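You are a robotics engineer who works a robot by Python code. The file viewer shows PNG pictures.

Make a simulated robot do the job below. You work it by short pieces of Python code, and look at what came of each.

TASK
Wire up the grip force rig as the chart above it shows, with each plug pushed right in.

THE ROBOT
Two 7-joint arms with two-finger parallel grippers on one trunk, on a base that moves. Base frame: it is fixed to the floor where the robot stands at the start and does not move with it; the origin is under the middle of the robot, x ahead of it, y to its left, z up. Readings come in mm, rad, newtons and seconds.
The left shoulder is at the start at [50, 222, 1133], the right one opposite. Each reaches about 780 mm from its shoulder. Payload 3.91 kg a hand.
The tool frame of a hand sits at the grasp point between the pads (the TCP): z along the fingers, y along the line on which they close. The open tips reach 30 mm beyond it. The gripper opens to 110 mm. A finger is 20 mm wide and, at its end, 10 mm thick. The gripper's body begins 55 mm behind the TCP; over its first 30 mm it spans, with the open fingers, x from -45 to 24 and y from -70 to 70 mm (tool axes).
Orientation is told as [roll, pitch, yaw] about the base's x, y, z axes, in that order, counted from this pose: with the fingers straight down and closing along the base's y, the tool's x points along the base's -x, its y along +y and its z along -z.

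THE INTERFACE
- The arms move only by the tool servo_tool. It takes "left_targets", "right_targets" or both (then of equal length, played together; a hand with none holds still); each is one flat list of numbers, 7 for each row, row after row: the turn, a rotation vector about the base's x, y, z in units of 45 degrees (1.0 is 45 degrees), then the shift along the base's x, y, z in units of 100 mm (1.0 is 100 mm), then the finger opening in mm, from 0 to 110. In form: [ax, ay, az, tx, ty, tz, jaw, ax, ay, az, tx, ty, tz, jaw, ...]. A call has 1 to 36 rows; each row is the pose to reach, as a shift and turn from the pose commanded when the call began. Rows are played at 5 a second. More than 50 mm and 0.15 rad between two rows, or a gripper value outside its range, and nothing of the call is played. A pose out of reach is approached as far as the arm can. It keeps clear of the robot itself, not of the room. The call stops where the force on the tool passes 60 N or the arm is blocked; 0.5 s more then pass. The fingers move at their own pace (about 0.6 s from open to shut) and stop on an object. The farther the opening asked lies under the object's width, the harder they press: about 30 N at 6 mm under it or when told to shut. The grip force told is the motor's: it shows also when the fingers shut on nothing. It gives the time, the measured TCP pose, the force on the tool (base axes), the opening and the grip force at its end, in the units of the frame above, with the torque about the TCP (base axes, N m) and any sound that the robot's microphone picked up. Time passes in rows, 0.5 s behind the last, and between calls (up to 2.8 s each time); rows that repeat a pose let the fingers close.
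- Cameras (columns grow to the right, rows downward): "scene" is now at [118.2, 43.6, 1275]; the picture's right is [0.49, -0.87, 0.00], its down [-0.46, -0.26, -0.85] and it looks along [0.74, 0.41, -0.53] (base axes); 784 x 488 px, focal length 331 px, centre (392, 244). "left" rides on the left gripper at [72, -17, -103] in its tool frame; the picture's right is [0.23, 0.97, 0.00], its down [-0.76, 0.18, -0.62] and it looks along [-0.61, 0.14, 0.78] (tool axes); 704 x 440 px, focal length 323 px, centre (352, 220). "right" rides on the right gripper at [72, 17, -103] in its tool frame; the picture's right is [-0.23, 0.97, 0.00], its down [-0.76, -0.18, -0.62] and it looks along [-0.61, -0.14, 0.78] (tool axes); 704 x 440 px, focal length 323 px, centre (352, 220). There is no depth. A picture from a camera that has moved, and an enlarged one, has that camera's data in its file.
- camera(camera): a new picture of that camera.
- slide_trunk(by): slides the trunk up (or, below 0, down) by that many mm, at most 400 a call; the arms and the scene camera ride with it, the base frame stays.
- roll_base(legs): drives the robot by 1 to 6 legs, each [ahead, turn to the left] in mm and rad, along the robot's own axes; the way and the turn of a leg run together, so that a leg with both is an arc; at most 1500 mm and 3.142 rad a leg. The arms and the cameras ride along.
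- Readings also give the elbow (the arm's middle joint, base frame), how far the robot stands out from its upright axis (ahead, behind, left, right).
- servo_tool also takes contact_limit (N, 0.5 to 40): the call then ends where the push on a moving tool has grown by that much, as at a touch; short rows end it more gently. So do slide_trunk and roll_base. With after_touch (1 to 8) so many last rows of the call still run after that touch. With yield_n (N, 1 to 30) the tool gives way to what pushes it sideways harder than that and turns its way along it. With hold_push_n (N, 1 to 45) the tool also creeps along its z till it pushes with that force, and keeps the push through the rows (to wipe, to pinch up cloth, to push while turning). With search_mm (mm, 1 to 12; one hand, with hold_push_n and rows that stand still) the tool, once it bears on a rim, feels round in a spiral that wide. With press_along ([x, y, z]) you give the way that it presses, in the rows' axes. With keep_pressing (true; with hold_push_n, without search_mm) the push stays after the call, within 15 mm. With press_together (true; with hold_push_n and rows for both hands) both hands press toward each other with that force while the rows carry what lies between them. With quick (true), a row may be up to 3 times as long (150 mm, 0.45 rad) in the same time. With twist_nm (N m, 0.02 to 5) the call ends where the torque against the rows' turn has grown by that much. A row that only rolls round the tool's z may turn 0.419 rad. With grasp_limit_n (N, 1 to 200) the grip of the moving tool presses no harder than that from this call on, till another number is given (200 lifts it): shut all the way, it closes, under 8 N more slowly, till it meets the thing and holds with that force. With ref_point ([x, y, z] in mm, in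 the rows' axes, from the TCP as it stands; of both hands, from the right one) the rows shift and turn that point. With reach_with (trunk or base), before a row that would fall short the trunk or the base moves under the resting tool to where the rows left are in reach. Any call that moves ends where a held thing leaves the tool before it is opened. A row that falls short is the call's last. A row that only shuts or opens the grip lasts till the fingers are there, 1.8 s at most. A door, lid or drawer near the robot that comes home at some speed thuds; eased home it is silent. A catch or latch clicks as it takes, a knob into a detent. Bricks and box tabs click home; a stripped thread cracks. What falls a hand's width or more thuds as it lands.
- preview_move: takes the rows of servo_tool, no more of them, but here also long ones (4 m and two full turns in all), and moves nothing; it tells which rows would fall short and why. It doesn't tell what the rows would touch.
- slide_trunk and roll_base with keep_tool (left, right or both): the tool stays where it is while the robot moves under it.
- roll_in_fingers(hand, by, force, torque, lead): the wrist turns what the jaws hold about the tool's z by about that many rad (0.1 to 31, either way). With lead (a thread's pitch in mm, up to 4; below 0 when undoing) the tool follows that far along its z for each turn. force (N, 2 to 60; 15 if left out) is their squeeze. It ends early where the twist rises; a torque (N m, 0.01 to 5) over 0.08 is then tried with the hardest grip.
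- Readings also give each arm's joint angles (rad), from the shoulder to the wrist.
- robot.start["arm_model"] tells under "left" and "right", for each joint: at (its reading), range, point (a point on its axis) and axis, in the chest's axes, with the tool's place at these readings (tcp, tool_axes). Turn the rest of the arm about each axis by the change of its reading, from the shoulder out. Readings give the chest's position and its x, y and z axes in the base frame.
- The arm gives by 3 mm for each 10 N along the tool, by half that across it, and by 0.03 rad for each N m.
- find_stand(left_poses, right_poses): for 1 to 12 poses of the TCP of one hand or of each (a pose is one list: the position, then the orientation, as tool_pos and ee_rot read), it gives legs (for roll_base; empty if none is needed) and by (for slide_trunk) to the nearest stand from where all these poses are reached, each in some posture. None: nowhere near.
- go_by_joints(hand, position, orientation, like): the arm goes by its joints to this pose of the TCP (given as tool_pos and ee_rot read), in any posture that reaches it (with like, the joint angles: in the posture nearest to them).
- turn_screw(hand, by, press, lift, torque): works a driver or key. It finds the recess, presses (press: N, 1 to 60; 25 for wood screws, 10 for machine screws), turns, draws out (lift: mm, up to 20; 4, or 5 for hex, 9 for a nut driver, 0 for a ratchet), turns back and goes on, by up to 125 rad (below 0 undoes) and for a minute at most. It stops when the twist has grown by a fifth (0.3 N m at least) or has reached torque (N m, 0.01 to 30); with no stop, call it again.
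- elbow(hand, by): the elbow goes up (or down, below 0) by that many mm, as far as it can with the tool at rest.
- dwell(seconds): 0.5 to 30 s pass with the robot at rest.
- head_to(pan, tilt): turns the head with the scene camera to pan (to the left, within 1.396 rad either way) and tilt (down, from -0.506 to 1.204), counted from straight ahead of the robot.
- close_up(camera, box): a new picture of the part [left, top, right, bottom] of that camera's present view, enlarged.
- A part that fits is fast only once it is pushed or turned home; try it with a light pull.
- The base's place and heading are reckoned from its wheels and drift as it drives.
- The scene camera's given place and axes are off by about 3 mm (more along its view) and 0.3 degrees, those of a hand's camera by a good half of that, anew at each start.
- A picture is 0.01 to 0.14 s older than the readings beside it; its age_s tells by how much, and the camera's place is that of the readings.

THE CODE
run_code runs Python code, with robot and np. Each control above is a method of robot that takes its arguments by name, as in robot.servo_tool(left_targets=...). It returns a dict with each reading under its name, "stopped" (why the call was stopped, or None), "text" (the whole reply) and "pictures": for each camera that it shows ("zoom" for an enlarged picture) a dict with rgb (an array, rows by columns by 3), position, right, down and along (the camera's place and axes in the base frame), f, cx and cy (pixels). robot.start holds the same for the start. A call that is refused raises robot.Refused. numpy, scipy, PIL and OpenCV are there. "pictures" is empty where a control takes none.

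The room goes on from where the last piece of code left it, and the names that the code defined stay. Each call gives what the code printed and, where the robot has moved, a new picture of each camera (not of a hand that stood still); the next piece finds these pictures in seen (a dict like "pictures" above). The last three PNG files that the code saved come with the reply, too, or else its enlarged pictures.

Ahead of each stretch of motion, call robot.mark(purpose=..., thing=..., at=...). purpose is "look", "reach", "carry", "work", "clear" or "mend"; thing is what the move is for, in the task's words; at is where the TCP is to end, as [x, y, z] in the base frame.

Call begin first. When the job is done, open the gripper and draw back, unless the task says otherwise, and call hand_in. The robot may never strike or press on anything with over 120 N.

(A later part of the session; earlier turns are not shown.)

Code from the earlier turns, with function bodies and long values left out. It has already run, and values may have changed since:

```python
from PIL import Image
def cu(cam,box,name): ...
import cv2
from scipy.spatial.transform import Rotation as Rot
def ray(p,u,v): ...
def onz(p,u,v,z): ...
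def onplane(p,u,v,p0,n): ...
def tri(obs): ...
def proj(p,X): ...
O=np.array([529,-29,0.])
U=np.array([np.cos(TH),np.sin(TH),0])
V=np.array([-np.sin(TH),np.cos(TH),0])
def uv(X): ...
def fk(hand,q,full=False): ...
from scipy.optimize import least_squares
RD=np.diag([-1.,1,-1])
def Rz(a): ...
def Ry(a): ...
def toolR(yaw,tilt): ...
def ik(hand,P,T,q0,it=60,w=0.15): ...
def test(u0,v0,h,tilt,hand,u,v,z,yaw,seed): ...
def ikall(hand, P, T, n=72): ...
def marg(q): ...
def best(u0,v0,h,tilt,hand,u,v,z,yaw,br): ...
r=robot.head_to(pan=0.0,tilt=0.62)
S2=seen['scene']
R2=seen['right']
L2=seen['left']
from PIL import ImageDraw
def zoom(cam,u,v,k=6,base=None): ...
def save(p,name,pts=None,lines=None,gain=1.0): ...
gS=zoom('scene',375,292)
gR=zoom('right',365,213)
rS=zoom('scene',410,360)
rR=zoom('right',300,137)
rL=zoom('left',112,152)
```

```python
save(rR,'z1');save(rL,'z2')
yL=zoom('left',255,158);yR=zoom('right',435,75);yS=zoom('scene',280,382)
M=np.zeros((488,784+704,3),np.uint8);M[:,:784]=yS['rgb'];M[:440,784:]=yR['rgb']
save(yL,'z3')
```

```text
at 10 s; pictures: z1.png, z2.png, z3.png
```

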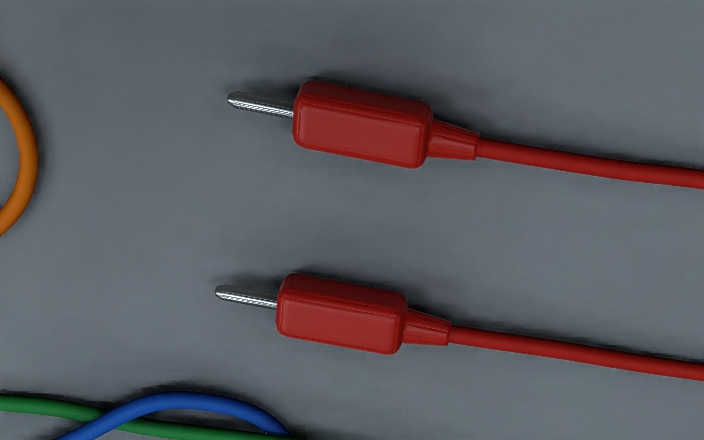

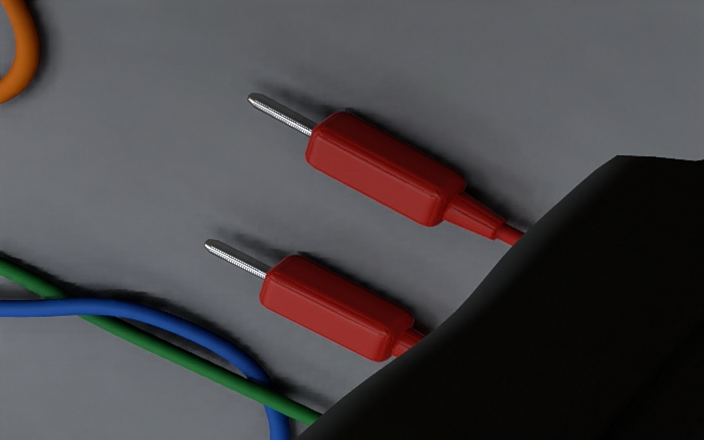

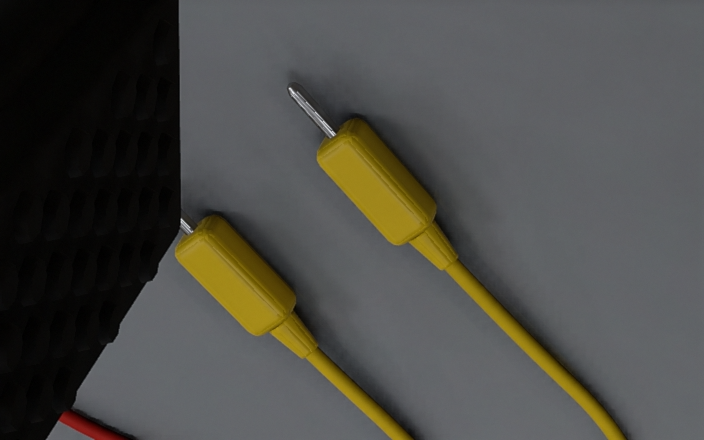

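```python
print('r1 tip',tri([(rS,453,350),(rR,227,98),(rL,248,96)]))
print('r1 tip RL',tri([(rR,227,98),(rL,248,96)]),'SL',tri([(rS,453,350),(rL,248,96)]))
print('r2 tip',tri([(rS,516,202),(rR,215,291),(rL,205,242)]))
print('r1 end',tri([(rS,248,268),(rR,477,146),(rL,499,229)]))
print('r2 end',tri([(rS,324,131),(rR,448,333)]))
print('g1 tip',tri([(gS,271,250),(gR,479,187)]))
print('g1 end',tri([(gS,403,331),(gR,292,111)]))
print('g2 tip',tri([(gS,311,164),(gR,468,308)]))
print('g2 end',tri([(gS,466,202),(gR,272,290)]))
for p in (S2,R2,L2): print(p['position'])
for z in (855,):
  for p,a in ((rR,[(227,98),(294,111),(431,137),(477,146)]),):
    X=[onz(p,*x,z) for x in a];print([np.linalg.norm(x-X[0]) for x in X])
```

```text
r1 tip (array([554.12, 347.65, 862.6 ]), array([1.1 , 1.05, 0.07]))
r1 tip RL (array([552.43, 348.84, 864.71]), array([0.07, 0.07])) SL (array([555.45, 347.04, 861.46]), array([0.41, 0.41]))
r2 tip (array([596.85, 339.4 , 862.64]), array([0.86, 0.93, 0.12]))
r1 end (array([564.03, 397.99, 862.06]), array([1.12, 1.06, 0.06]))
r2 end (array([607.14, 389.31, 861.41]), array([0.96, 0.96]))
g1 tip (array([696.44, 489.74, 854.54]), array([0.98, 0.98]))
g1 end (array([672.62, 442.04, 856.07]), array([0.96, 0.96]))
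g2 tip (array([736.31, 489.94, 854.46]), array([0.78, 0.78]))
g2 end (array([729.21, 437.76, 856.04]), array([0.7, 0.7]))
[ 294.2  323.  1269.6]
[ 405.4  436.4 1249. ]
[ 253.7  566.7 1257.7]
[np.float64(0.0), np.float64(13.862634976442665), np.float64(42.56360246993162), np.float64(52.31938172137336)]
at 10 s; pictures: none, as the robot has not moved
```

```python
# bundle adjustment of camera mount errors
OBS=[]   # (cam, picture-without-rgb, name, u, v, sigma_px)
def strip(p): return {k:(np.array(v,float) if k in('position','right','down','along') else v) for k,v in p.items() if k!='rgb'}
def add(cam,p,name,u,v,sg=2.0): OBS.append((cam,strip(p),name,u,v,sg))
CAL={c:np.zeros(6) for c in('scene','left','right')}
def cor(cam,p,c=None):
    c=CAL[cam] if c is None else c
    B=np.array([p['right'],p['down'],p['along']],float).T
    u_,_,vt=np.linalg.svd(B);B=u_@vt
    B2=B@Rot.from_rotvec(c[3:]).as_matrix()
    q=dict(p);q['position']=np.array(p['position'])+B@c[:3];q['right'],q['down'],q['along']=B2.T
    return q
PTS={};EXTRA=[];PAR={'zj':858.}
def bundle(verbose=True):
    names=sorted({o[2] for o in OBS});cams=('scene','left','right');pk=sorted(PAR)
    for n in names:
        if n not in PTS:
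            ob=[(cor(o[0],o[1]),o[3],o[4]) for o in OBS if o[2]==n]
            PTS[n]=tri(ob)[0] if len(ob)>1 else onz(*ob[0],860)
    x0=np.r_[np.concatenate([CAL[c] for c in cams]),np.concatenate([PTS[n] for n in names]),[PAR[k] for k in pk]]
    def unpack(x):
        return {c:x[6*i:6*i+6] for i,c in enumerate(cams)},{n:x[18+3*i:21+3*i] for i,n in enumerate(names)},dict(zip(pk,x[18+3*len(names):]))
    def res(x):
        C,P,K=unpack(x);r=[];cache={}
        for cam,p,n,u,v,sg in OBS:
            key=(cam,tuple(p['position']),tuple(p['along']))
            if key not in cache: cache[key]=cor(cam,p,C[cam])
            q=dict(cache[key]);q['f'],q['cx'],q['cy']=p['f'],p['cx'],p['cy']
            r+=list((proj(q,P[n])-[u,v])/sg)
        for c in cams:
            k=1 if c=='scene' else 0.55
            r+=list(C[c]/(k*np.array([2.5,2.5,4,.0045,.0045,.0045])))
        for f in EXTRA: r+=list(np.atleast_1d(f(P,K)))
        return np.array(r)
    sol=least_squares(res,x0,x_scale=np.r_[np.tile([1,1,1,.002,.002,.002],3),np.ones(len(x0)-18)],loss='soft_l1',f_scale=2)
    C,P,K=unpack(sol.x);CAL.update(C);PTS.update(P);PAR.update(K)
    cov=np.linalg.pinv(sol.jac.T@sol.jac);sd=unpack(np.sqrt(np.diag(cov)))
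    if verbose:
        for c in cams: print(c,CAL[c][:3],np.degrees(CAL[c][3:]),'sd',sd[0][c][:3])
        print({k:(round(float(v),2),round(float(sd[2][k]),2)) for k,v in PAR.items()})
        rr=sol.fun[:2*len(OBS)].reshape(-1,2);print('rms',np.sqrt((rr**2).mean()),[(o[0],o[2],(e*o[5]).round(1)) for o,e in zip(OBS,rr) if np.abs(e).max()>2])
    return sd[1]
for n,ob in dict(r1t=[('scene',rS,453,350),('right',rR,227,98),('left',rL,248,96)],r2t=[('scene',rS,516,202),('right',rR,215,291),('left',rL,205,242)],r1e=[('scene',rS,248,268),('right',rR,477,146),('left',rL,499,229)],r2e=[('scene',rS,324,131),('right',rR,448,333)],g1t=[('scene',gS,271,250),('right',gR,479,187)],g1e=[('scene',gS,403,331),('right',gR,292,111)],g2t=[('scene',gS,311,164),('right',gR,468,308)],g2e=[('scene',gS,466,202),('right',gR,272,290)]).items():
    for c,p,u,v in ob: add(c,p,n,u,v)
    EXTRA.append(lambda P,K,n=n:(P[n][2]-K['zj'])/0.3)
save(yS,'z1');save(yR,'z2');oS=zoom('scene',620,410);oR=zoom('right',78,127)
M=np.zeros((488,784+704,3),np.uint8);M[:,:784]=oS['rgb'];M[:440,784:]=oR['rgb'];Image.fromarray(M).save('z3.png')
bundle()
```

```text
scene [-0.87 -0.17 -4.08] [ 0.09 -0.13  0.05] sd [2.03 1.89 2.68]
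left [-0.14  0.05  0.09] [-0. -0.  0.] sd [1.33 1.18 1.92]
right [-0.08  0.01  1.02] [ 0.01 -0.02 -0.01] sd [1.18 1.22 1.95]
{'zj': (864.35, 5.1)}
rms 0.17477196113885501 []
at 10 s; pictures: z1.png, z2.png, z3.png
```

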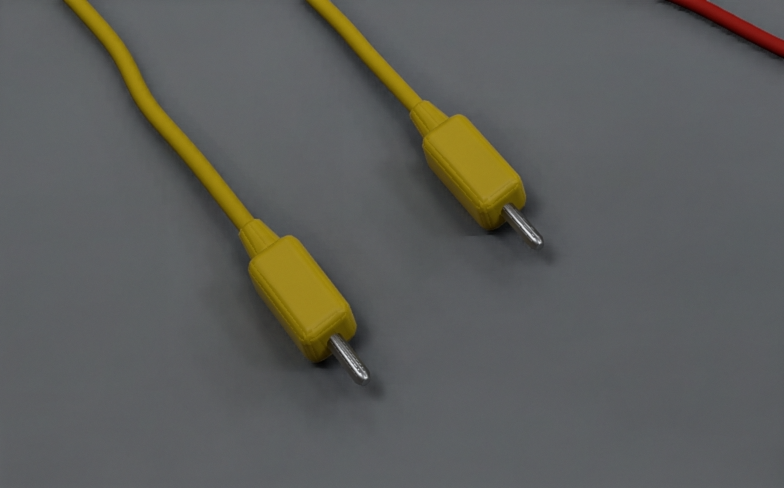

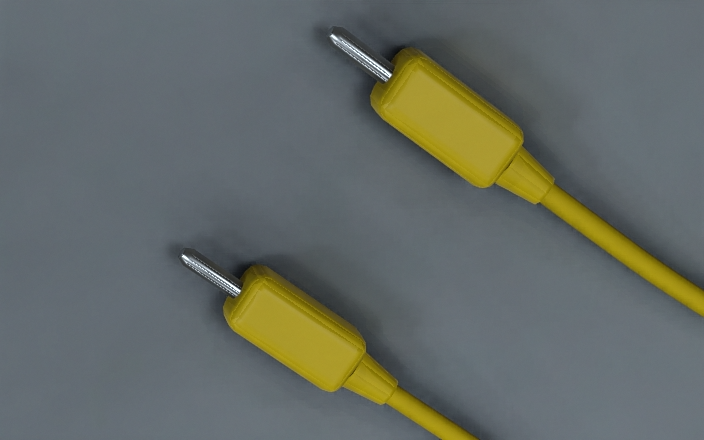

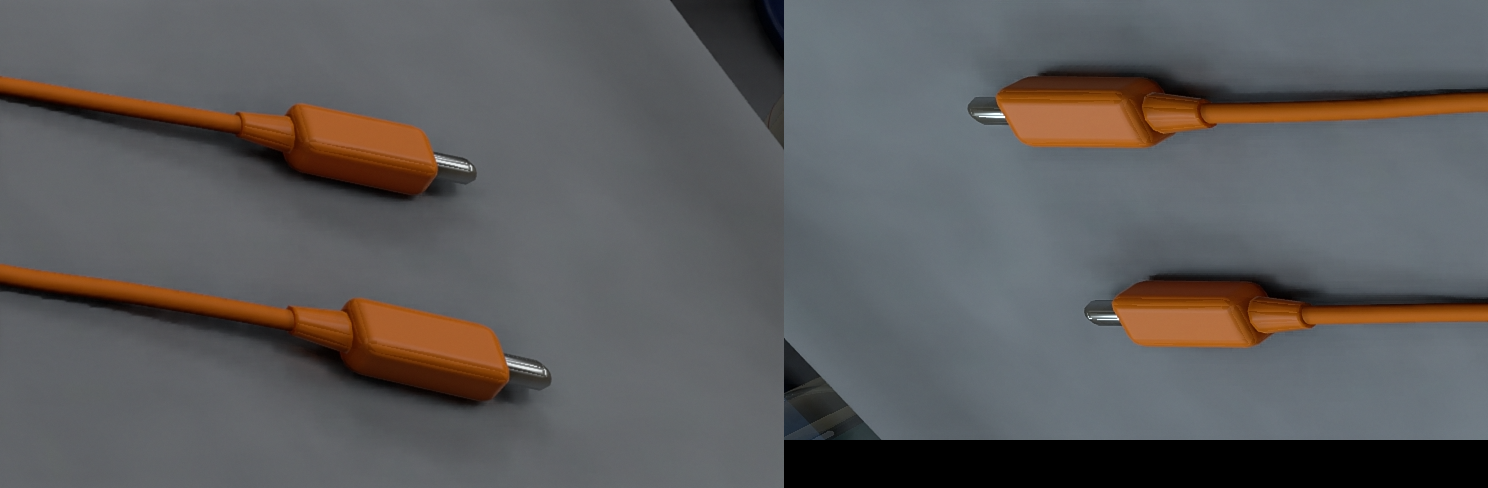

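```python
for n,ob in dict(y1t=[('scene',yS,366,382),('right',yR,330,28),('left',yL,289,84)],y1e=[('scene',yS,248,226),('right',yR,547,193),('left',yL,451,265)],y2t=[('scene',yS,541,246),('right',yR,182,251)],y2e=[('scene',yS,418,106),('right',yR,393,394),('left',yL,311,353)]).items():
    for c,p,u,v in ob: add(c,p,n,u,v)
    EXTRA.append(lambda P,K,n=n:(P[n][2]-K['zj'])/0.3)
for n,ob in dict(o1t=[('scene',oS,551,378),('right',oR,968-784,110)],o1e=[('scene',oS,292,318),('right',oR,1209-784,114)],o2t=[('scene',oS,476,173),('right',oR,1085-784,313)],o2e=[('scene',oS,240,123),('right',oR,1309-784,316)]).items():
    for c,p,u,v in ob: add(c,p,n,u,v,3)
    EXTRA.append(lambda P,K,n=n:(P[n][2]-K['zj']-0.5)/0.7)
sd=bundle()
for n in ('g1','g2','r1','r2','y1','y2','o1','o2'):
    d=PTS[n+'t']-PTS[n+'e'];print(n,PTS[n+'t'],round(np.linalg.norm(d),1),round(np.degrees(np.arctan2(d[1],d[0])),1),sd[n+'t'])
ST=r
CH=np.array(r['chest position']);CR=np.array(r['chest axes']).T
def toch(P,T): return CR.T@(np.array(P)-CH),CR.T@T
def postures(hand,P,T,br,n=72):
    Q=ikall(hand,*toch(P,T),n=n);Q=Q[Q[:,5]*br>0];return Q[marg(Q)>0.02]
def show(hand,P,T,br):
    Q=postures(hand,P,T,br,24)
    for q in Q: print('  ',q,round(float(marg(q)),2),fk(hand,q,True)[2][3].round(0))
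def plugpose(n,tilt,back=30.,ext=26.):
    t,e=PTS[n+'t'],PTS[n+'e'];d=t-e;d[2]=0;d/=np.linalg.norm(d)
    T=toolR(np.arctan2(d[1],d[0]),tilt);return t-d*back-T[:,2]*ext,T
for n,h,t in (('g1','left',0.3),('g2','left',0.2),('y1','left',0.4),('o1','right',0.3)):
    print(n);show(h,*plugpose(n,t),-1)
```

```text
scene [-0.67 -0.83 -6.29] [ 0.03 -0.11  0.06] sd [1.88 1.52 1.84]
left [-0.21 -0.28  0.98] [0.01 0.02 0.04] sd [1.33 1.13 1.69]
right [0.06 0.16 0.58] [-0.   -0.03 -0.03] sd [1.12 1.16 1.7 ]
{'zj': (861.61, 4.5)}
rms 0.24359266119225023 []
g1 [690.43 489.1  861.61] 51.9 64.6 [4.28 1.34 4.51]
g2 [729.68 489.25 861.62] 51.6 83.8 [4.71 1.38 4.52]
r1 [554.   347.99 861.62] 51.5 -100.7 [2.86 1.87 4.51]
r2 [596.94 339.68 861.63] 51.2 -100.8 [3.29 1.96 4.52]
y1 [472.42 521.04 861.61] 52.4 -120.8 [2.12 1.23 4.5 ]
y2 [510.27 498.87 861.6 ] 52.3 -120.6 [2.45 1.22 4.51]
o1 [546.33  73.7  862.2 ] 47.2 -90.8 [2.92 4.83 4.55]
o2 [590.07  73.61 862.17] 47.1 -90.7 [3.37 4.87 4.55]
g1
   [ 0.78 -0.35 -0.32  1.23 -0.33 -1.98  1.21] 0.03 [ 258.  113. -184.]
   [ 1.04  0.   -0.93  1.23  0.5  -1.94  1.7 ] 0.07 [ 312.  207. -141.]
   [ 1.16  0.08 -1.15  1.23  0.76 -1.85  1.83] 0.16 [ 327.  227. -110.]
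   [ 1.31  0.12 -1.38  1.23  0.99 -1.73  1.93] 0.27 [338. 239. -74.]
   [ 1.46  0.13 -1.62  1.23  1.21 -1.6   2.  ] 0.41 [346. 242. -35.]
   [ 1.6   0.11 -1.85  1.23  1.42 -1.45  2.04] 0.51 [348. 235.   4.]
   [ 1.74  0.05 -2.08  1.23  1.63 -1.3   2.05] 0.45 [346. 220.  41.]
   [ 1.86 -0.03 -2.3   1.23  1.86 -1.15  2.02] 0.27 [338. 197.  72.]
   [ 1.96 -0.14 -2.5   1.23  2.1  -1.01  1.95] 0.06 [327. 168.  97.]
g2
   [ 1.13 -0.32 -0.37  0.64  0.   -1.81  1.67] 0.08 [ 311.  121. -102.]
   [ 1.17 -0.25 -0.61  0.64  0.27 -1.8   1.75] 0.15 [319. 137. -96.]
   [ 1.23 -0.19 -0.84  0.64  0.54 -1.77  1.83] 0.21 [327. 151. -85.]
   [ 1.3  -0.14 -1.08  0.64  0.8  -1.71  1.9 ] 0.26 [334. 162. -71.]
   [ 1.37 -0.11 -1.32  0.64  1.05 -1.65  1.95] 0.29 [339. 169. -53.]
   [ 1.45 -0.1  -1.56  0.64  1.3  -1.57  1.98] 0.3 [342. 171. -35.]
   [ 1.53 -0.11 -1.8   0.64  1.55 -1.49  1.99] 0.29 [343. 169. -16.]
   [ 1.61 -0.14 -2.04  0.64  1.8  -1.4   1.99] 0.26 [342. 163.   3.]
   [ 1.68 -0.19 -2.28  0.64  2.05 -1.32  1.96] 0.22 [339. 152.  18.]
   [ 1.74 -0.25 -2.52  0.64  2.31 -1.26  1.91] 0.05 [335. 138.  31.]
y1
   [ 0.81  0.77 -0.81  1.85  1.51 -1.82 -1.44] 0.18 [ 221.  420. -144.]
   [ 1.06  0.89 -1.16  1.85  1.67 -1.61 -1.44] 0.4 [230. 442. -92.]
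   [ 1.39  0.93 -1.58  1.85  1.82 -1.4  -1.48] 0.61 [241. 449. -35.]
   [ 1.72  0.88 -2.    1.85  2.   -1.2  -1.55] 0.56 [252. 441.  21.]
   [ 1.97  0.77 -2.35  1.85  2.21 -1.02 -1.67] 0.22 [262. 419.  73.]
   [-1.01  2.54  0.53  1.85  2.47 -0.87 -1.85] 0.03 [272. 383. 118.]
o1
at 10 s; pictures: none, as the robot has not moved
```

```python
bS=zoom('scene',577,316);save(bS,'z1')
for n,t,br in (('o1',0.2,-1),('o2',0.2,-1),('o1',0.25,1),('o2',0.25,1)):
    print(n,t,br);show('right',*plugpose(n,t),br)
HD=0.2392
def sockguess(v,tilt,z=893):
    T=toolR(HD,tilt);return O+U*372+V*v+np.array([0,0,z])-T[:,2]*26,T
for v in (343,285,162,90):
  for br in(-1,1):
    print(v,br);show('right',*sockguess(v,0.22),br)
```

```text
1.54  1.26 -0.23] 0.14 [ 239. -435.   89.]
   [ 1.8   0.98 -2.07  2.07 -1.67  1.49 -0.24] 0.44 [ 227. -460.   31.]
   [ 1.39  1.04 -1.58  2.07 -1.8   1.71 -0.28] 0.29 [ 216. -468.  -30.]
   [ 0.98  0.99 -1.09  2.07 -1.94  1.93 -0.35] 0.08 [ 204. -461.  -92.]
   [-0.89  2.49  0.46  2.07 -1.4   1.03 -0.26] 0.08 [ 249. -397.  137.]
   [-1.06  2.3   0.71  2.07 -1.54  1.26 -0.23] 0.09 [ 239. -435.   88.]
343 -1
   [ 1.72 -0.11 -2.37  0.55  2.25 -1.13  0.53] 0.2 [ 343. -176.   29.]
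   [ 1.66 -0.06 -2.12  0.55  1.98 -1.19  0.57] 0.34 [ 346. -186.   17.]
   [ 1.6  -0.04 -1.87  0.55  1.72 -1.26  0.59] 0.37 [ 347. -193.    3.]
   [ 1.53 -0.02 -1.62  0.55  1.47 -1.33  0.59] 0.38 [ 347. -195.  -13.]
   [ 1.46 -0.03 -1.37  0.55  1.22 -1.4   0.58] 0.37 [ 346. -194.  -28.]
   [ 1.4  -0.05 -1.12  0.55  0.97 -1.46  0.54] 0.35 [ 343. -189.  -43.]
   [ 1.34 -0.09 -0.87  0.55  0.72 -1.52  0.49] 0.31 [ 340. -181.  -56.]
   [ 1.29 -0.14 -0.62  0.55  0.47 -1.56  0.44] 0.26 [ 336. -169.  -66.]
   [ 1.25 -0.2  -0.38  0.55  0.22 -1.58  0.37] 0.2 [ 332. -155.  -73.]
   [ 1.24 -0.27 -0.13  0.55 -0.03 -1.59  0.3 ] 0.13 [ 327. -140.  -75.]
   [ 1.24 -0.34  0.12  0.55 -0.28 -1.58  0.22] 0.06 [ 322. -125.  -74.]
343 1
   [ 1.72 -0.11 -2.37  0.55 -0.89  1.13 -2.61] 0.2 [ 343. -176.   29.]
   [ 1.66 -0.06 -2.12  0.55 -1.16  1.19 -2.57] 0.34 [ 346. -186.   17.]
   [ 1.6  -0.04 -1.87  0.55 -1.42  1.26 -2.55] 0.37 [ 347. -193.    3.]
   [ 1.53 -0.02 -1.62  0.55 -1.67  1.33 -2.55] 0.38 [ 347. -195.  -13.]
   [ 1.46 -0.03 -1.37  0.55 -1.92  1.4  -2.57] 0.37 [ 346. -194.  -28.]
   [ 1.4  -0.05 -1.12  0.55 -2.17  1.46 -2.6 ] 0.35 [ 343. -189.  -43.]
   [ 1.34 -0.09 -0.87  0.55 -2.42  1.52 -2.65] 0.31 [ 340. -181.  -56.]
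   [ 1.29 -0.14 -0.62  0.55 -2.67  1.56 -2.71] 0.2 [ 336. -169.  -66.]
285 -1
   [ 1.81  0.03 -2.47  0.74  2.32 -1.03  0.49] 0.1 [ 343. -219.   54.]
   [ 1.74  0.1  -2.22  0.74  2.05 -1.11  0.55] 0.35 [ 346. -235.   38.]
   [ 1.66  0.14 -1.96  0.74  1.79 -1.2   0.58] 0.55 [ 347. -247.   18.]
   [ 1.57  0.17 -1.71  0.74  1.54 -1.29  0.59] 0.57 [ 347. -252.   -4.]
   [ 1.47  0.17 -1.44  0.74  1.3  -1.39  0.58] 0.57 [ 346. -253.  -27.]
   [ 1.38  0.14 -1.19  0.74  1.07 -1.48  0.54] 0.53 [ 343. -247.  -49.]
   [ 1.3   0.1  -0.93  0.74  0.83 -1.56  0.49] 0.45 [ 340. -236.  -69.]
   [ 1.23  0.03 -0.68  0.74  0.58 -1.62  0.41] 0.39 [ 336. -220.  -85.]
   [ 1.18 -0.04 -0.44  0.74  0.33 -1.66  0.33] 0.35 [ 332. -200.  -96.]
   [ 1.15 -0.13 -0.2   0.74  0.08 -1.68  0.23] 0.27 [ 327. -179. -102.]
   [ 1.15 -0.23  0.05  0.74 -0.18 -1.68  0.13] 0.17 [ 323. -156. -102.]
   [ 1.16 -0.32  0.3   0.74 -0.43 -1.65  0.04] 0.08 [ 319. -134.  -96.]
285 1
   [ 1.81  0.03 -2.47  0.74 -0.82  1.03 -2.66] 0.1 [ 343. -219.   54.]
   [ 1.74  0.1  -2.22  0.74 -1.09  1.11 -2.59] 0.35 [ 346. -235.   38.]
   [ 1.66  0.14 -1.96  0.74 -1.35  1.2  -2.56] 0.45 [ 347. -247.   18.]
   [ 1.57  0.17 -1.71  0.74 -1.6   1.29 -2.55] 0.46 [ 347. -252.   -4.]
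   [ 1.47  0.17 -1.44  0.74 -1.84  1.39 -2.56] 0.44 [ 346. -253.  -27.]
   [ 1.38  0.14 -1.19  0.74 -2.08  1.48 -2.6 ] 0.4 [ 343. -247.  -49.]
   [ 1.3   0.1  -0.93  0.74 -2.32  1.56 -2.65] 0.35 [ 340. -236.  -69.]
   [ 1.23  0.03 -0.68  0.74 -2.56  1.62 -2.73] 0.27 [ 336. -220.  -85.]
   [ 1.18 -0.04 -0.44  0.74 -2.81  1.66 -2.81] 0.05 [ 332. -200.  -96.]
162 -1
   [ 1.83  0.31 -2.43  0.86  2.23 -1.    0.33] 0.14 [ 331. -302.   60.]
   [ 1.75  0.39 -2.16  0.86  1.96 -1.1   0.39] 0.41 [ 330. -319.   39.]
   [ 1.64  0.43 -1.88  0.86  1.71 -1.2   0.42] 0.69 [ 328. -329.   14.]
   [ 1.53  0.45 -1.59  0.86  1.47 -1.31  0.42] 0.69 [ 326. -333.  -13.]
   [ 1.41  0.44 -1.3   0.86  1.24 -1.42  0.4 ] 0.59 [ 325. -330.  -40.]
   [ 1.3   0.39 -1.02  0.86  1.01 -1.52  0.35] 0.49 [ 324. -320.  -65.]
   [ 1.21  0.32 -0.75  0.86  0.77 -1.61  0.28] 0.4 [ 323. -304.  -87.]
   [ 1.15  0.24 -0.49  0.86  0.53 -1.67  0.2 ] 0.33 [ 323. -283. -104.]
   [ 1.11  0.14 -0.24  0.86  0.28 -1.72  0.09] 0.29 [ 323. -258. -114.]
   [ 1.1   0.03 -0.    0.86  0.02 -1.73 -0.02] 0.27 [ 324. -231. -118.]
   [ 1.11 -0.08  0.24  0.86 -0.23 -1.72 -0.13] 0.28 [ 325. -204. -115.]
   [ 1.15 -0.18  0.48  0.86 -0.48 -1.68 -0.23] 0.23 [ 326. -179. -105.]
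   [ 1.21 -0.26  0.73  0.86 -0.73 -1.62 -0.32] 0.14 [ 327. -158.  -89.]
   [ 1.29 -0.33  1.    0.86 -0.97 -1.54 -0.4 ] 0.07 [ 329. -141.  -68.]
   [ 1.4  -0.38  1.27  0.86 -1.2  -1.44 -0.45] 0.02 [ 330. -130.  -43.]
   [ 1.73 -0.34  2.11  0.86 -1.92 -1.12 -0.45] 0.06 [ 334. -139.   35.]
   [ 1.82 -0.27  2.38  0.86 -2.18 -1.02 -0.4 ] 0.13 [ 335. -155.   57.]
162 1
   [ 1.83  0.31 -2.43  0.86 -0.91  1.   -2.82] 0.14 [ 331. -302.   60.]
   [ 1.75  0.39 -2.16  0.86 -1.18  1.1  -2.75] 0.25 [ 330. -319.   39.]
   [ 1.64  0.43 -1.88  0.86 -1.43  1.2  -2.72] 0.28 [ 328. -329.   14.]
   [ 1.53  0.45 -1.59  0.86 -1.67  1.31 -2.72] 0.29 [ 326. -333.  -13.]
   [ 1.41  0.44 -1.3   0.86 -1.9   1.42 -2.74] 0.26 [ 325. -330.  -40.]
   [ 1.3   0.39 -1.02  0.86 -2.13  1.52 -2.79] 0.21 [ 324. -320.  -65.]
   [ 1.21  0.32 -0.75  0.86 -2.37  1.61 -2.86] 0.14 [ 323. -304.  -87.]
   [ 1.15  0.24 -0.49  0.86 -2.61  1.67 -2.95] 0.06 [ 323. -283. -104.]
   [ 1.15 -0.18  0.48  0.86  2.66  1.68  2.91] 0.09 [ 326. -179. -105.]
   [ 1.21 -0.26  0.73  0.86  2.41  1.62  2.82] 0.14 [ 327. -158.  -89.]
   [ 1.29 -0.33  1.    0.86  2.18  1.54  2.74] 0.07 [ 329. -141.  -68.]
   [ 1.4  -0.38  1.27  0.86  1.94  1.44  2.69] 0.02 [ 330. -130.  -43.]
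   [ 1.73 -0.34  2.11  0.86  1.23  1.12  2.69] 0.06 [ 334. -139.   35.]
   [ 1.82 -0.27  2.38  0.86  0.96  1.02  2.75] 0.13 [ 335. -155.   57.]
90 -1
   [ 1.84  0.39 -2.55  0.8   2.38 -0.99  0.12] 0.02 [ 323. -326.   59.]
   [ 1.77  0.47 -2.27  0.8   2.1  -1.07  0.2 ] 0.29 [ 320. -343.   41.]
   [ 1.67  0.52 -1.98  0.8   1.84 -1.17  0.24] 0.58 [ 317. -354.   19.]
   [ 1.56  0.55 -1.69  0.8   1.59 -1.27  0.26] 0.74 [ 315. -360.   -5.]
   [ 1.45  0.54 -1.38  0.8   1.35 -1.37  0.25] 0.64 [ 313. -359.  -29.]
   [ 1.34  0.51 -1.09  0.8   1.12 -1.47  0.21] 0.54 [ 313. -352.  -53.]
   [ 1.25  0.45 -0.8   0.8   0.88 -1.55  0.16] 0.45 [ 314. -339.  -74.]
   [ 1.18  0.37 -0.53  0.8   0.64 -1.62  0.08] 0.38 [ 316. -321.  -92.]
   [ 1.14  0.28 -0.28  0.8   0.39 -1.68 -0.01] 0.33 [ 319. -300. -103.]
   [ 1.12  0.18 -0.03  0.8   0.14 -1.7  -0.11] 0.3 [ 322. -276. -109.]
   [ 1.13  0.08  0.21  0.8  -0.12 -1.7  -0.21] 0.3 [ 326. -251. -109.]
   [ 1.16 -0.01  0.45  0.8  -0.37 -1.68 -0.31] 0.33 [ 330. -228. -102.]
   [ 1.22 -0.09  0.7   0.8  -0.62 -1.63 -0.4 ] 0.31 [ 334. -207.  -89.]
   [ 1.29 -0.16  0.95  0.8  -0.86 -1.56 -0.48] 0.24 [ 338. -190.  -71.]
   [ 1.38 -0.21  1.21  0.8  -1.1  -1.48 -0.54] 0.19 [ 341. -178.  -49.]
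   [ 1.48 -0.23  1.47  0.8  -1.33 -1.38 -0.57] 0.17 [ 343. -173.  -25.]
   [ 1.58 -0.23  1.74  0.8  -1.57 -1.28 -0.58] 0.17 [ 344. -174.   -0.]
   [ 1.68 -0.2   2.    0.8  -1.82 -1.17 -0.57] 0.2 [ 344. -181.   24.]
   [ 1.76 -0.15  2.26  0.8  -2.08 -1.08 -0.53] 0.25 [ 344. -194.   45.]
   [ 1.83 -0.08  2.51  0.8  -2.35 -1.   -0.46] 0.06 [ 342. -212.   62.]
90 1
   [ 1.77  0.47 -2.27  0.8  -1.04  1.07 -2.94] 0.06 [ 320. -343.   41.]
   [ 1.67  0.52 -1.98  0.8  -1.3   1.17 -2.9 ] 0.1 [ 317. -354.   19.]
   [ 1.56  0.55 -1.69  0.8  -1.55  1.27 -2.88] 0.12 [ 315. -360.   -5.]
   [ 1.45  0.54 -1.38  0.8  -1.79  1.37 -2.89] 0.11 [ 313. -359.  -29.]
   [ 1.34  0.51 -1.09  0.8  -2.02  1.47 -2.93] 0.07 [ 313. -352.  -53.]
   [ 1.16 -0.01  0.45  0.8   2.77  1.68  2.83] 0.09 [ 330. -228. -102.]
   [ 1.22 -0.09  0.7   0.8   2.52  1.63  2.74] 0.26 [ 334. -207.  -89.]
   [ 1.29 -0.16  0.95  0.8   2.28  1.56  2.66] 0.24 [ 338. -190.  -71.]
   [ 1.38 -0.21  1.21  0.8   2.04  1.48  2.61] 0.19 [ 341. -178.  -49.]
   [ 1.48 -0.23  1.47  0.8   1.81  1.38  2.57] 0.17 [ 343. -173.  -25.]
   [ 1.58 -0.23  1.74  0.8   1.57  1.28  2.56] 0.17 [ 344. -174.   -0.]
   [ 1.68 -0.2   2.    0.8   1.33  1.17  2.57] 0.2 [ 344. -181.   24.]
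   [ 1.76 -0.15  2.26  0.8   1.07  1.08  2.61] 0.25 [ 344. -194.   45.]
   [ 1.83 -0.08  2.51  0.8   0.79  1.    2.68] 0.06 [ 342. -212.   62.]
at 10 s; pictures: z1.png
```

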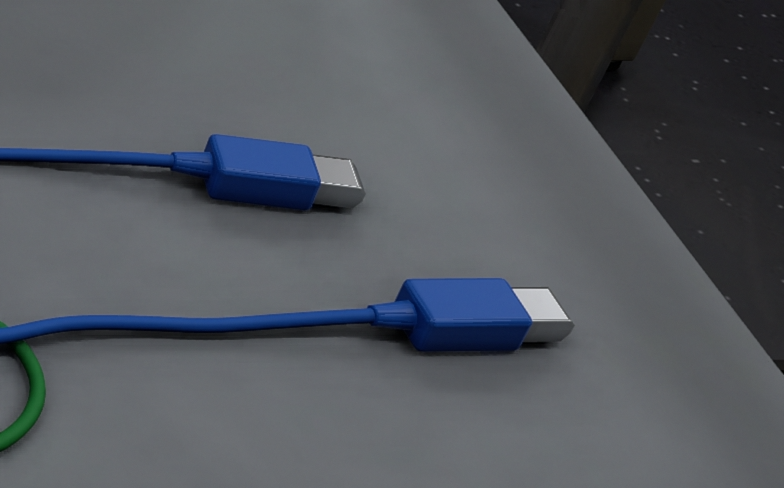

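```python
from scipy.interpolate import PchipInterpolator, CubicSpline
def pose(hand,r=None):
    r=r or ST
    return np.array(r[hand+'_tool_pos'],float),Rot.from_euler('xyz',r[hand+'_ee_rot']).as_matrix()@RD
def eul(T): return [float(x) for x in Rot.from_matrix(T@RD.T).as_euler('xyz')]
def mkrows(hand,wps,jaws,vmax=36.,wmax=0.125,nmin=2,ease=True,rnd=25.,start=None):
    """wps: list of (P,T); corners rounded, eased in and out; returns rows (n,7) as offsets from the present pose"""
    P0,T0=start or pose(hand)
    Ps=np.array([P0]+[w[0] for w in wps],float)-P0
    rv=[np.zeros(3)]+[Rot.from_matrix(w[1]@T0.T).as_rotvec() for w in wps]
    X=np.c_[Ps,np.array(rv),np.array(jaws,float)]
    def dist(X):
        d=np.diff(X,axis=0);return np.maximum(np.maximum(np.linalg.norm(d[:,:3],axis=1)/vmax,np.linalg.norm(d[:,3:6],axis=1)/wmax),1e-6)
    s_=np.r_[0,np.cumsum(dist(X))]
    ss=np.linspace(0,s_[-1],400);D=np.array([np.interp(ss,s_,X[:,k]) for k in range(7)]).T
    if len(wps)>1 and rnd>0:
        from scipy.ndimage import gaussian_filter1d
        sg=rnd/vmax/2/(ss[1]-ss[0]);pad=399
        E=np.vstack([2*D[0]-D[pad:0:-1],D,2*D[-1]-D[-2:-pad-2:-1]])
        D=gaussian_filter1d(E,sg,axis=0)[pad:pad+400]
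    s2=np.r_[0,np.cumsum(dist(D))];L=s2[-1]
    n=max(nmin,int(np.ceil(L+(2 if ease else 0))))
    w=np.ones(n)
    if ease and n>=4: w[0]=.4;w[1]=.8;w[-1]=.3;w[-2]=.65
    t=np.cumsum(w)/w.sum()*L
    rows=np.array([np.interp(t,s2,D[:,k]) for k in range(7)]).T
    rows[-1]=X[-1]
    return np.c_[rows[:,3:6]/(np.pi/4),rows[:,:3]/100,np.clip(rows[:,6],0,110)]
def flat(rows): return [float(x) for x in np.asarray(rows).ravel()]
def brief(r,hand):
    print('stopped',r['stopped'],'| t',r['clock'],'|',hand,r[hand+'_tool_pos'],r[hand+'_ee_rot'],'F',r[hand+'_contact_force'],'M',r[hand+'_ft_torque'],'w',r[hand+'_gripper_width'],r[hand+'_grip_force'],'q',r[hand+'_joint angles'])
    known=('clock','left_','right_','trunk','robot x','stands','chest','head')
    for l in r['text'].split('\n'):
        if not l.startswith(known): print('   >',l)
def play(hand,rows,**kw):
    global ST
    ST=robot.servo_tool(**{hand+'_targets':flat(rows)},**kw);brief(ST,hand);return ST
def prev(hand,rows):
    print(robot.preview_move(**{hand+'_targets':flat(rows)})['text'])
def tab(u,v,z): return O+U*u+V*v+np.array([0,0,z])
parkR=(tab(135,135,1045),toolR(HD,0.3))
rowsR=mkrows('right',[parkR],[110,36]);print(len(rowsR));prev('right',rowsR)
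Pg,Tg=plugpose('g1',0.28);hov=(Pg-Tg[:,2]*140,Tg);print(hov[0],uv(hov[0]))
Q=postures('left',*hov,-1);qh=Q[marg(Q).argmax()];print(qh)
q0=np.array(ST['left_joint angles'])
for a in np.linspace(0,1,11):
    P,T,pts,_=fk('left',q0+(qh-q0)*a,True);print(uv(CR@P+CH).round(0),uv(CR@pts[5]+CH).round(0),T[:,2])
```

```text
12
every row is in reach
[ 657.85  420.58 1021.14] [ 229.53  407.47 1021.14]
[ 1.94  0.05 -1.88  1.26  1.76 -1.55  2.03]
[ -58.  660. 1154.] [ -57.  660. 1344.] [-0.  0. -1.]
[ -21.  612. 1195.] [ -42.  733. 1340.] [ 0.11 -0.63 -0.77]
[  28.  608. 1271.] [ -15.  788. 1314.] [ 0.22 -0.95 -0.23]
[  94.  645. 1330.] [  28.  814. 1276.] [ 0.35 -0.89  0.29]
[ 183.  680. 1340.] [  82.  805. 1238.] [ 0.52 -0.66  0.53]
[ 277.  666. 1300.] [ 138.  760. 1212.] [ 0.73 -0.5   0.47]
[ 345.  594. 1231.] [ 184.  689. 1199.] [ 0.85 -0.5   0.17]
[ 363.  497. 1152.] [ 211.  602. 1197.] [ 0.8  -0.55 -0.24]
[ 333.  421. 1079.] [ 218.  512. 1199.] [ 0.6  -0.48 -0.64]
[ 281.  394. 1029.] [ 211.  432. 1202.] [ 0.37 -0.2  -0.91]
[ 230.  407. 1021.] [ 197.  366. 1204.] [ 0.17  0.21 -0.96]
at 10 s; pictures: scene
```

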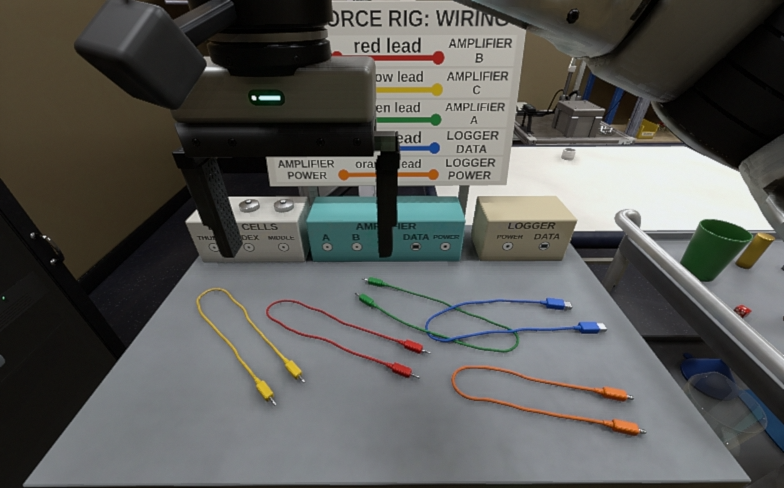

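```python
robot.mark(purpose='reach',thing='blue lead (wait above its plugs, clear of the left hand)',at=[float(x) for x in parkR[0]])
play('right',rowsR)
```

```text
stopped None | t 12.7 | right [629.8, 135.3, 1044.6] [0.002, -0.298, 0.24] F [-0.6, -0.2, -0.2] M [-0.01, 0.04, 0.0] w 36.5 0.1 q [1.761, 1.164, -1.45, 2.129, 1.548, -1.607, 0.96]
   > right joints allow a turn about the tool's z of: [1.92, -3.84]
at 13 s; pictures: scene, right
```

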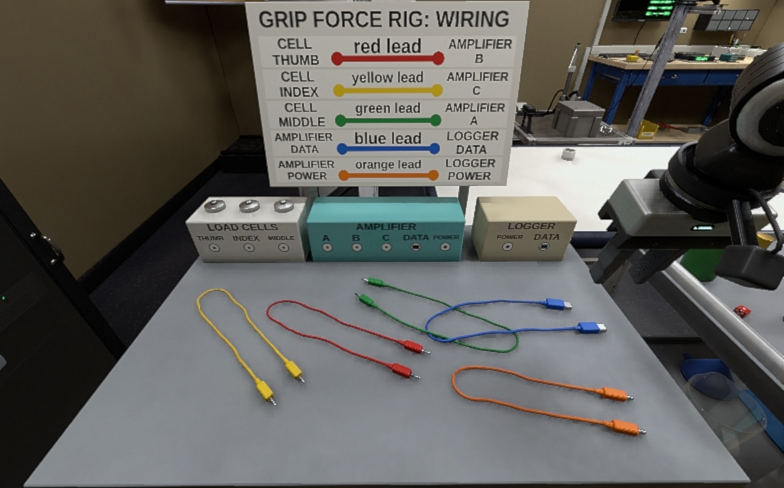

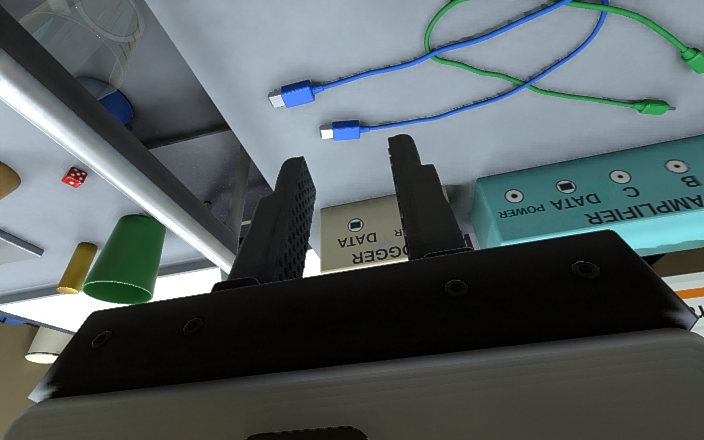

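```python
S3=seen['scene'];R3=seen['right']
from scipy import ndimage as ndi
def ringfit(p,u,v,rmax,dbg=None):
    """centre of the socket's dark outer ring near (u,v): radial minima + ellipse fit"""
    g=ndi.gaussian_filter(np.array(p['rgb'],float).mean(2),1.0)
    c=np.array([u,v],float)
    for it in range(3):
        pts=[]
        rr=np.linspace(0.5*rmax,1.35*rmax,90)
        for a in np.linspace(0,2*np.pi,72,endpoint=False):
            if it==0: d=np.array([np.cos(a),np.sin(a)]);r_=rr
            else:
                d=E@np.array([np.cos(a),np.sin(a)]);r_=np.linspace(0.85,1.15,60)
            xy=c+np.outer(r_,d);val=ndi.map_coordinates(g,[xy[:,1]-.5,xy[:,0]-.5],order=1,mode='nearest')
            gr=np.gradient(val);pts.append(xy[gr.argmin()])
        pts=np.array(pts,np.float32);keep=np.ones(len(pts),bool)
        for k in range(4):
            (cx,cy),(a_,b_),an=cv2.fitEllipse(pts[keep]);an=np.radians(an)
            E=np.array([[np.cos(an),-np.sin(an)],[np.sin(an),np.cos(an)]])@np.diag([a_/2,b_/2]);c=np.array([cx,cy])
            e=np.abs(np.linalg.norm((pts-c)@np.linalg.inv(E).T,axis=1)-1);keep=e<max(0.025,np.percentile(e,70))
    return c,E,float(np.median(e))
def crop(p,c,E=None,h=60,k=2,gain=1.4):
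    im=Image.fromarray(np.clip(np.array(p['rgb'],float)*gain,0,255).astype(np.uint8));x0,y0=int(c[0]-h),int(c[1]-h)
    im=im.crop((x0,y0,x0+2*h,y0+2*h)).resize((2*h*k,2*h*k),Image.BICUBIC);d=ImageDraw.Draw(im)
    q=(np.array(c)-[x0,y0])*k
    if E is not None:
        for a in np.linspace(0,2*np.pi,24,endpoint=False):
            w=q+k*E@[np.cos(a),np.sin(a)];d.point(list(w),fill=(255,0,0))
    d.line([q[0]-4,q[1],q[0]+4,q[1]],fill=(255,0,255));d.line([q[0],q[1]-4,q[0],q[1]+4],fill=(255,0,255))
    return im
def sheet(ims,name,n=5):
    w,h=ims[0].size;M=Image.new('RGB',(w*min(n,len(ims)),h*((len(ims)+n-1)//n)))
    for i,im in enumerate(ims): M.paste(im,((i%n)*w,(i//n)*h))
    M.save(name+'.png')
def tozoom(p,z,u,v): return z['cx']+(u-p['cx'])*z['f']/p['f'],z['cy']+(v-p['cy'])*z['f']/p['f']
ims=[];SO={}
for cam,p,dd in (('scene',S3,dict(TH=(214,247),IN=(249,247),MI=(284,247),A=(327,247),B=(357,247),C=(386,247),D=(416,246),P=(445,246),LP=(508,246),LD=(544,246))),('right',R3,dict(B=(677,167),C=(621,177),D=(567,187),P=(514,196),LD=(356,225)))):
    for n,(u,v) in dd.items():
        z=zoom(cam,u,v);c,E,e=ringfit(z,*tozoom(p,z,u,v),24 if cam=='scene' else 42)
        SO[cam,n]=(z,c,E);ims.append(crop(z,c,E,h=70));print(cam,n,c,np.linalg.norm(E,axis=0),round(e,3))
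sheet(ims,'z1')
```

```text
scene TH [394.52 248.94] [20.35 30.61] 0.005
scene IN [392.65 248.01] [20.86 29.64] 0.005
scene MI [390.33 247.15] [21.39 29.01] 0.007
scene A [394.31 246.04] [21.94 28.18] 0.006
scene B [391.48 245.33] [22.14 28.12] 0.007
scene C [394.5  244.54] [22.29 27.71] 0.004
scene D [391.13 249.78] [22.18 27.9 ] 0.007
scene P [393.84 249.1 ] [21.97 28.07] 0.005
scene LP [390.01 247.52] [21.22 29.02] 0.007
scene LD [392.76 246.57] [20.66 29.8 ] 0.006
right B [542.02 217.33] [35.03 63.74] 0.003
right C [347.55 219.61] [35.36 58.52] 0.003
right D [346.73 218.97] [35.63 54.27] 0.004
right P [353.95 221.83] [35.93 50.29] 0.004
right LD [349.07 221.97] [34.66 42.4 ] 0.003
at 13 s; pictures: z1.png
```

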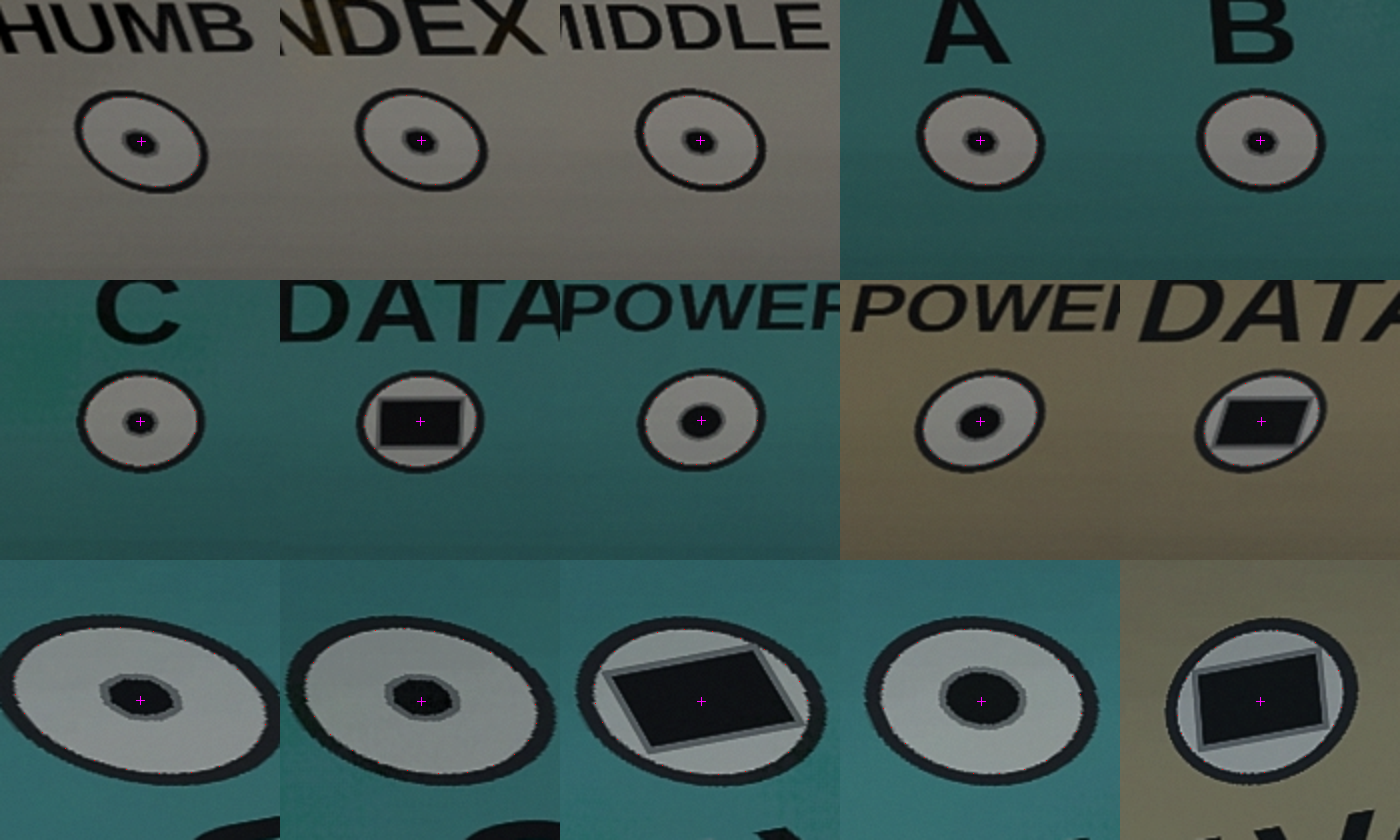

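```python
PAR['zs']=893.
for (cam,n),(z,c,E) in SO.items():
    add(cam,z,'s'+n,c[0],c[1],0.7)
SN=['TH','IN','MI','A','B','C','D','P','LP','LD']
for n in SN:
    EXTRA.append(lambda P,K,n=n:(P['s'+n][2]-K['zs'])/0.2)
    PTS['s'+n]=onz(cor('scene',SO['scene',n][0]),*SO['scene',n][1],893)
for a,b,c in (('TH','IN','MI'),('A','B','C'),('B','C','D'),('C','D','P')):
    EXTRA.append(lambda P,K,a=a,b=b,c=c:(P['s'+a]+P['s'+c]-2*P['s'+b])[:2]/0.2)
sd=bundle()
for n in SN: print(n,PTS['s'+n],uv(PTS['s'+n]),sd['s'+n])
gR3=zoom('right',655,100);save(gR3,'z1');bR3=zoom('right',318,112);save(bR3,'z2')
```

```text
scene [ 0.93 -0.61 -6.73] [-0.02 -0.03  0.06] sd [1.51 1.48 1.5 ]
left [ 0.49 -0.5   1.13] [0.02 0.07 0.07] sd [1.24 1.13 1.67]
right [0.02 0.48 2.  ] [-0.04 -0.13 -0.05] sd [1.09 1.13 1.37]
{'zj': (855.76, 1.84), 'zs': (892.74, 1.64)}
rms 0.20877590761534978 []
TH [716.04 783.06 892.74] [370.14 746.61 892.74] [1.55 1.67 1.65]
IN [732.41 717.2  892.74] [370.81 678.75 892.74] [1.49 1.5  1.65]
MI [748.78 651.35 892.73] [371.47 610.9  892.73] [1.49 1.41 1.65]
A [769.33 568.22 892.75] [372.2  525.27 892.75] [1.44 1.3  1.65]
B [783.33 511.98 892.78] [372.78 467.32 892.78] [1.42 1.26 1.64]
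C [797.35 455.73 892.73] [373.38 409.35 892.73] [1.43 1.24 1.64]
D [811.35 399.5  892.72] [373.97 351.4  892.72] [1.45 1.22 1.64]
P [825.33 343.28 892.69] [374.54 293.47 892.69] [1.5  1.21 1.64]
LP [854.84 224.13 892.74] [375.63 170.72 892.74] [1.74 1.21 1.65]
LD [872.08 154.36 892.74] [376.24  98.86 892.74] [1.8  1.15 1.66]
at 13 s; pictures: z1.png, z2.png
```

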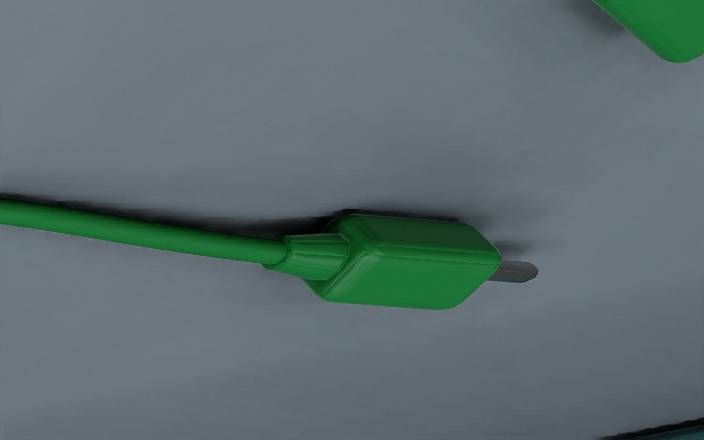

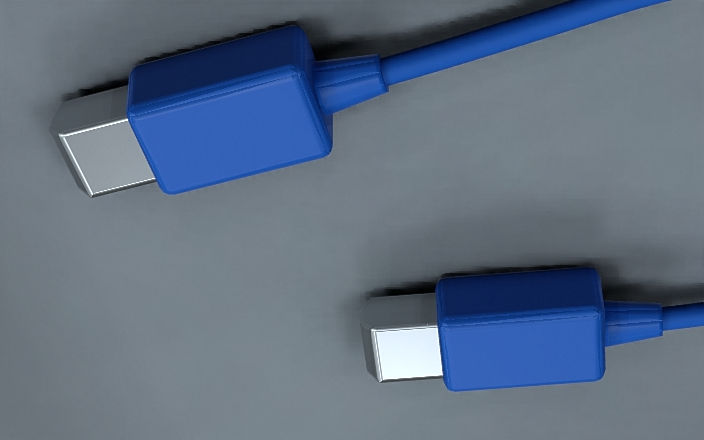

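```python
add('right',gR3,'g2t',538,271,3);add('right',gR3,'g2e',277,253,3)
sd=bundle()
Pg,Tg=plugpose('g1',0.28);hov=(Pg-Tg[:,2]*130,Tg)
Q=postures('left',*hov,-1);qh=Q[marg(Q).argmax()];print(hov[0],qh)
robot.mark(purpose='reach',thing='green lead, first plug',at=[float(x) for x in hov[0]])
ST=robot.go_by_joints(hand='left',position=[float(x) for x in hov[0]],orientation=eul(hov[1]),like=[float(x) for x in qh]);brief(ST,'left')
```

```text
scene [ 0.15 -0.57 -5.95] [-0.08  0.03  0.1 ] sd [1.36 1.42 1.42]
left [-0.21 -0.71  1.64] [0.03 0.03 0.1 ] sd [1.11 1.14 1.67]
right [0.42 0.07 2.54] [ 0.03 -0.22 -0.02] sd [1.06 1.06 1.36]
{'zj': (857.47, 1.29), 'zs': (891.28, 1.27)}
rms 0.2180910846336002 []
[ 661.77  422.09 1007.39] [ 1.91  0.05 -1.89  1.25  1.74 -1.53  2.03]
stopped None | t 19.4 | left [661.8, 421.5, 1007.0] [0.001, -0.28, 1.13] F [0.7, 0.0, 0.1] M [-0.02, 0.01, -0.02] w 110.0 0.1 q [1.927, 0.04, -1.911, 1.248, 1.763, -1.517, 2.026]
at 19 s; pictures: scene, left
```

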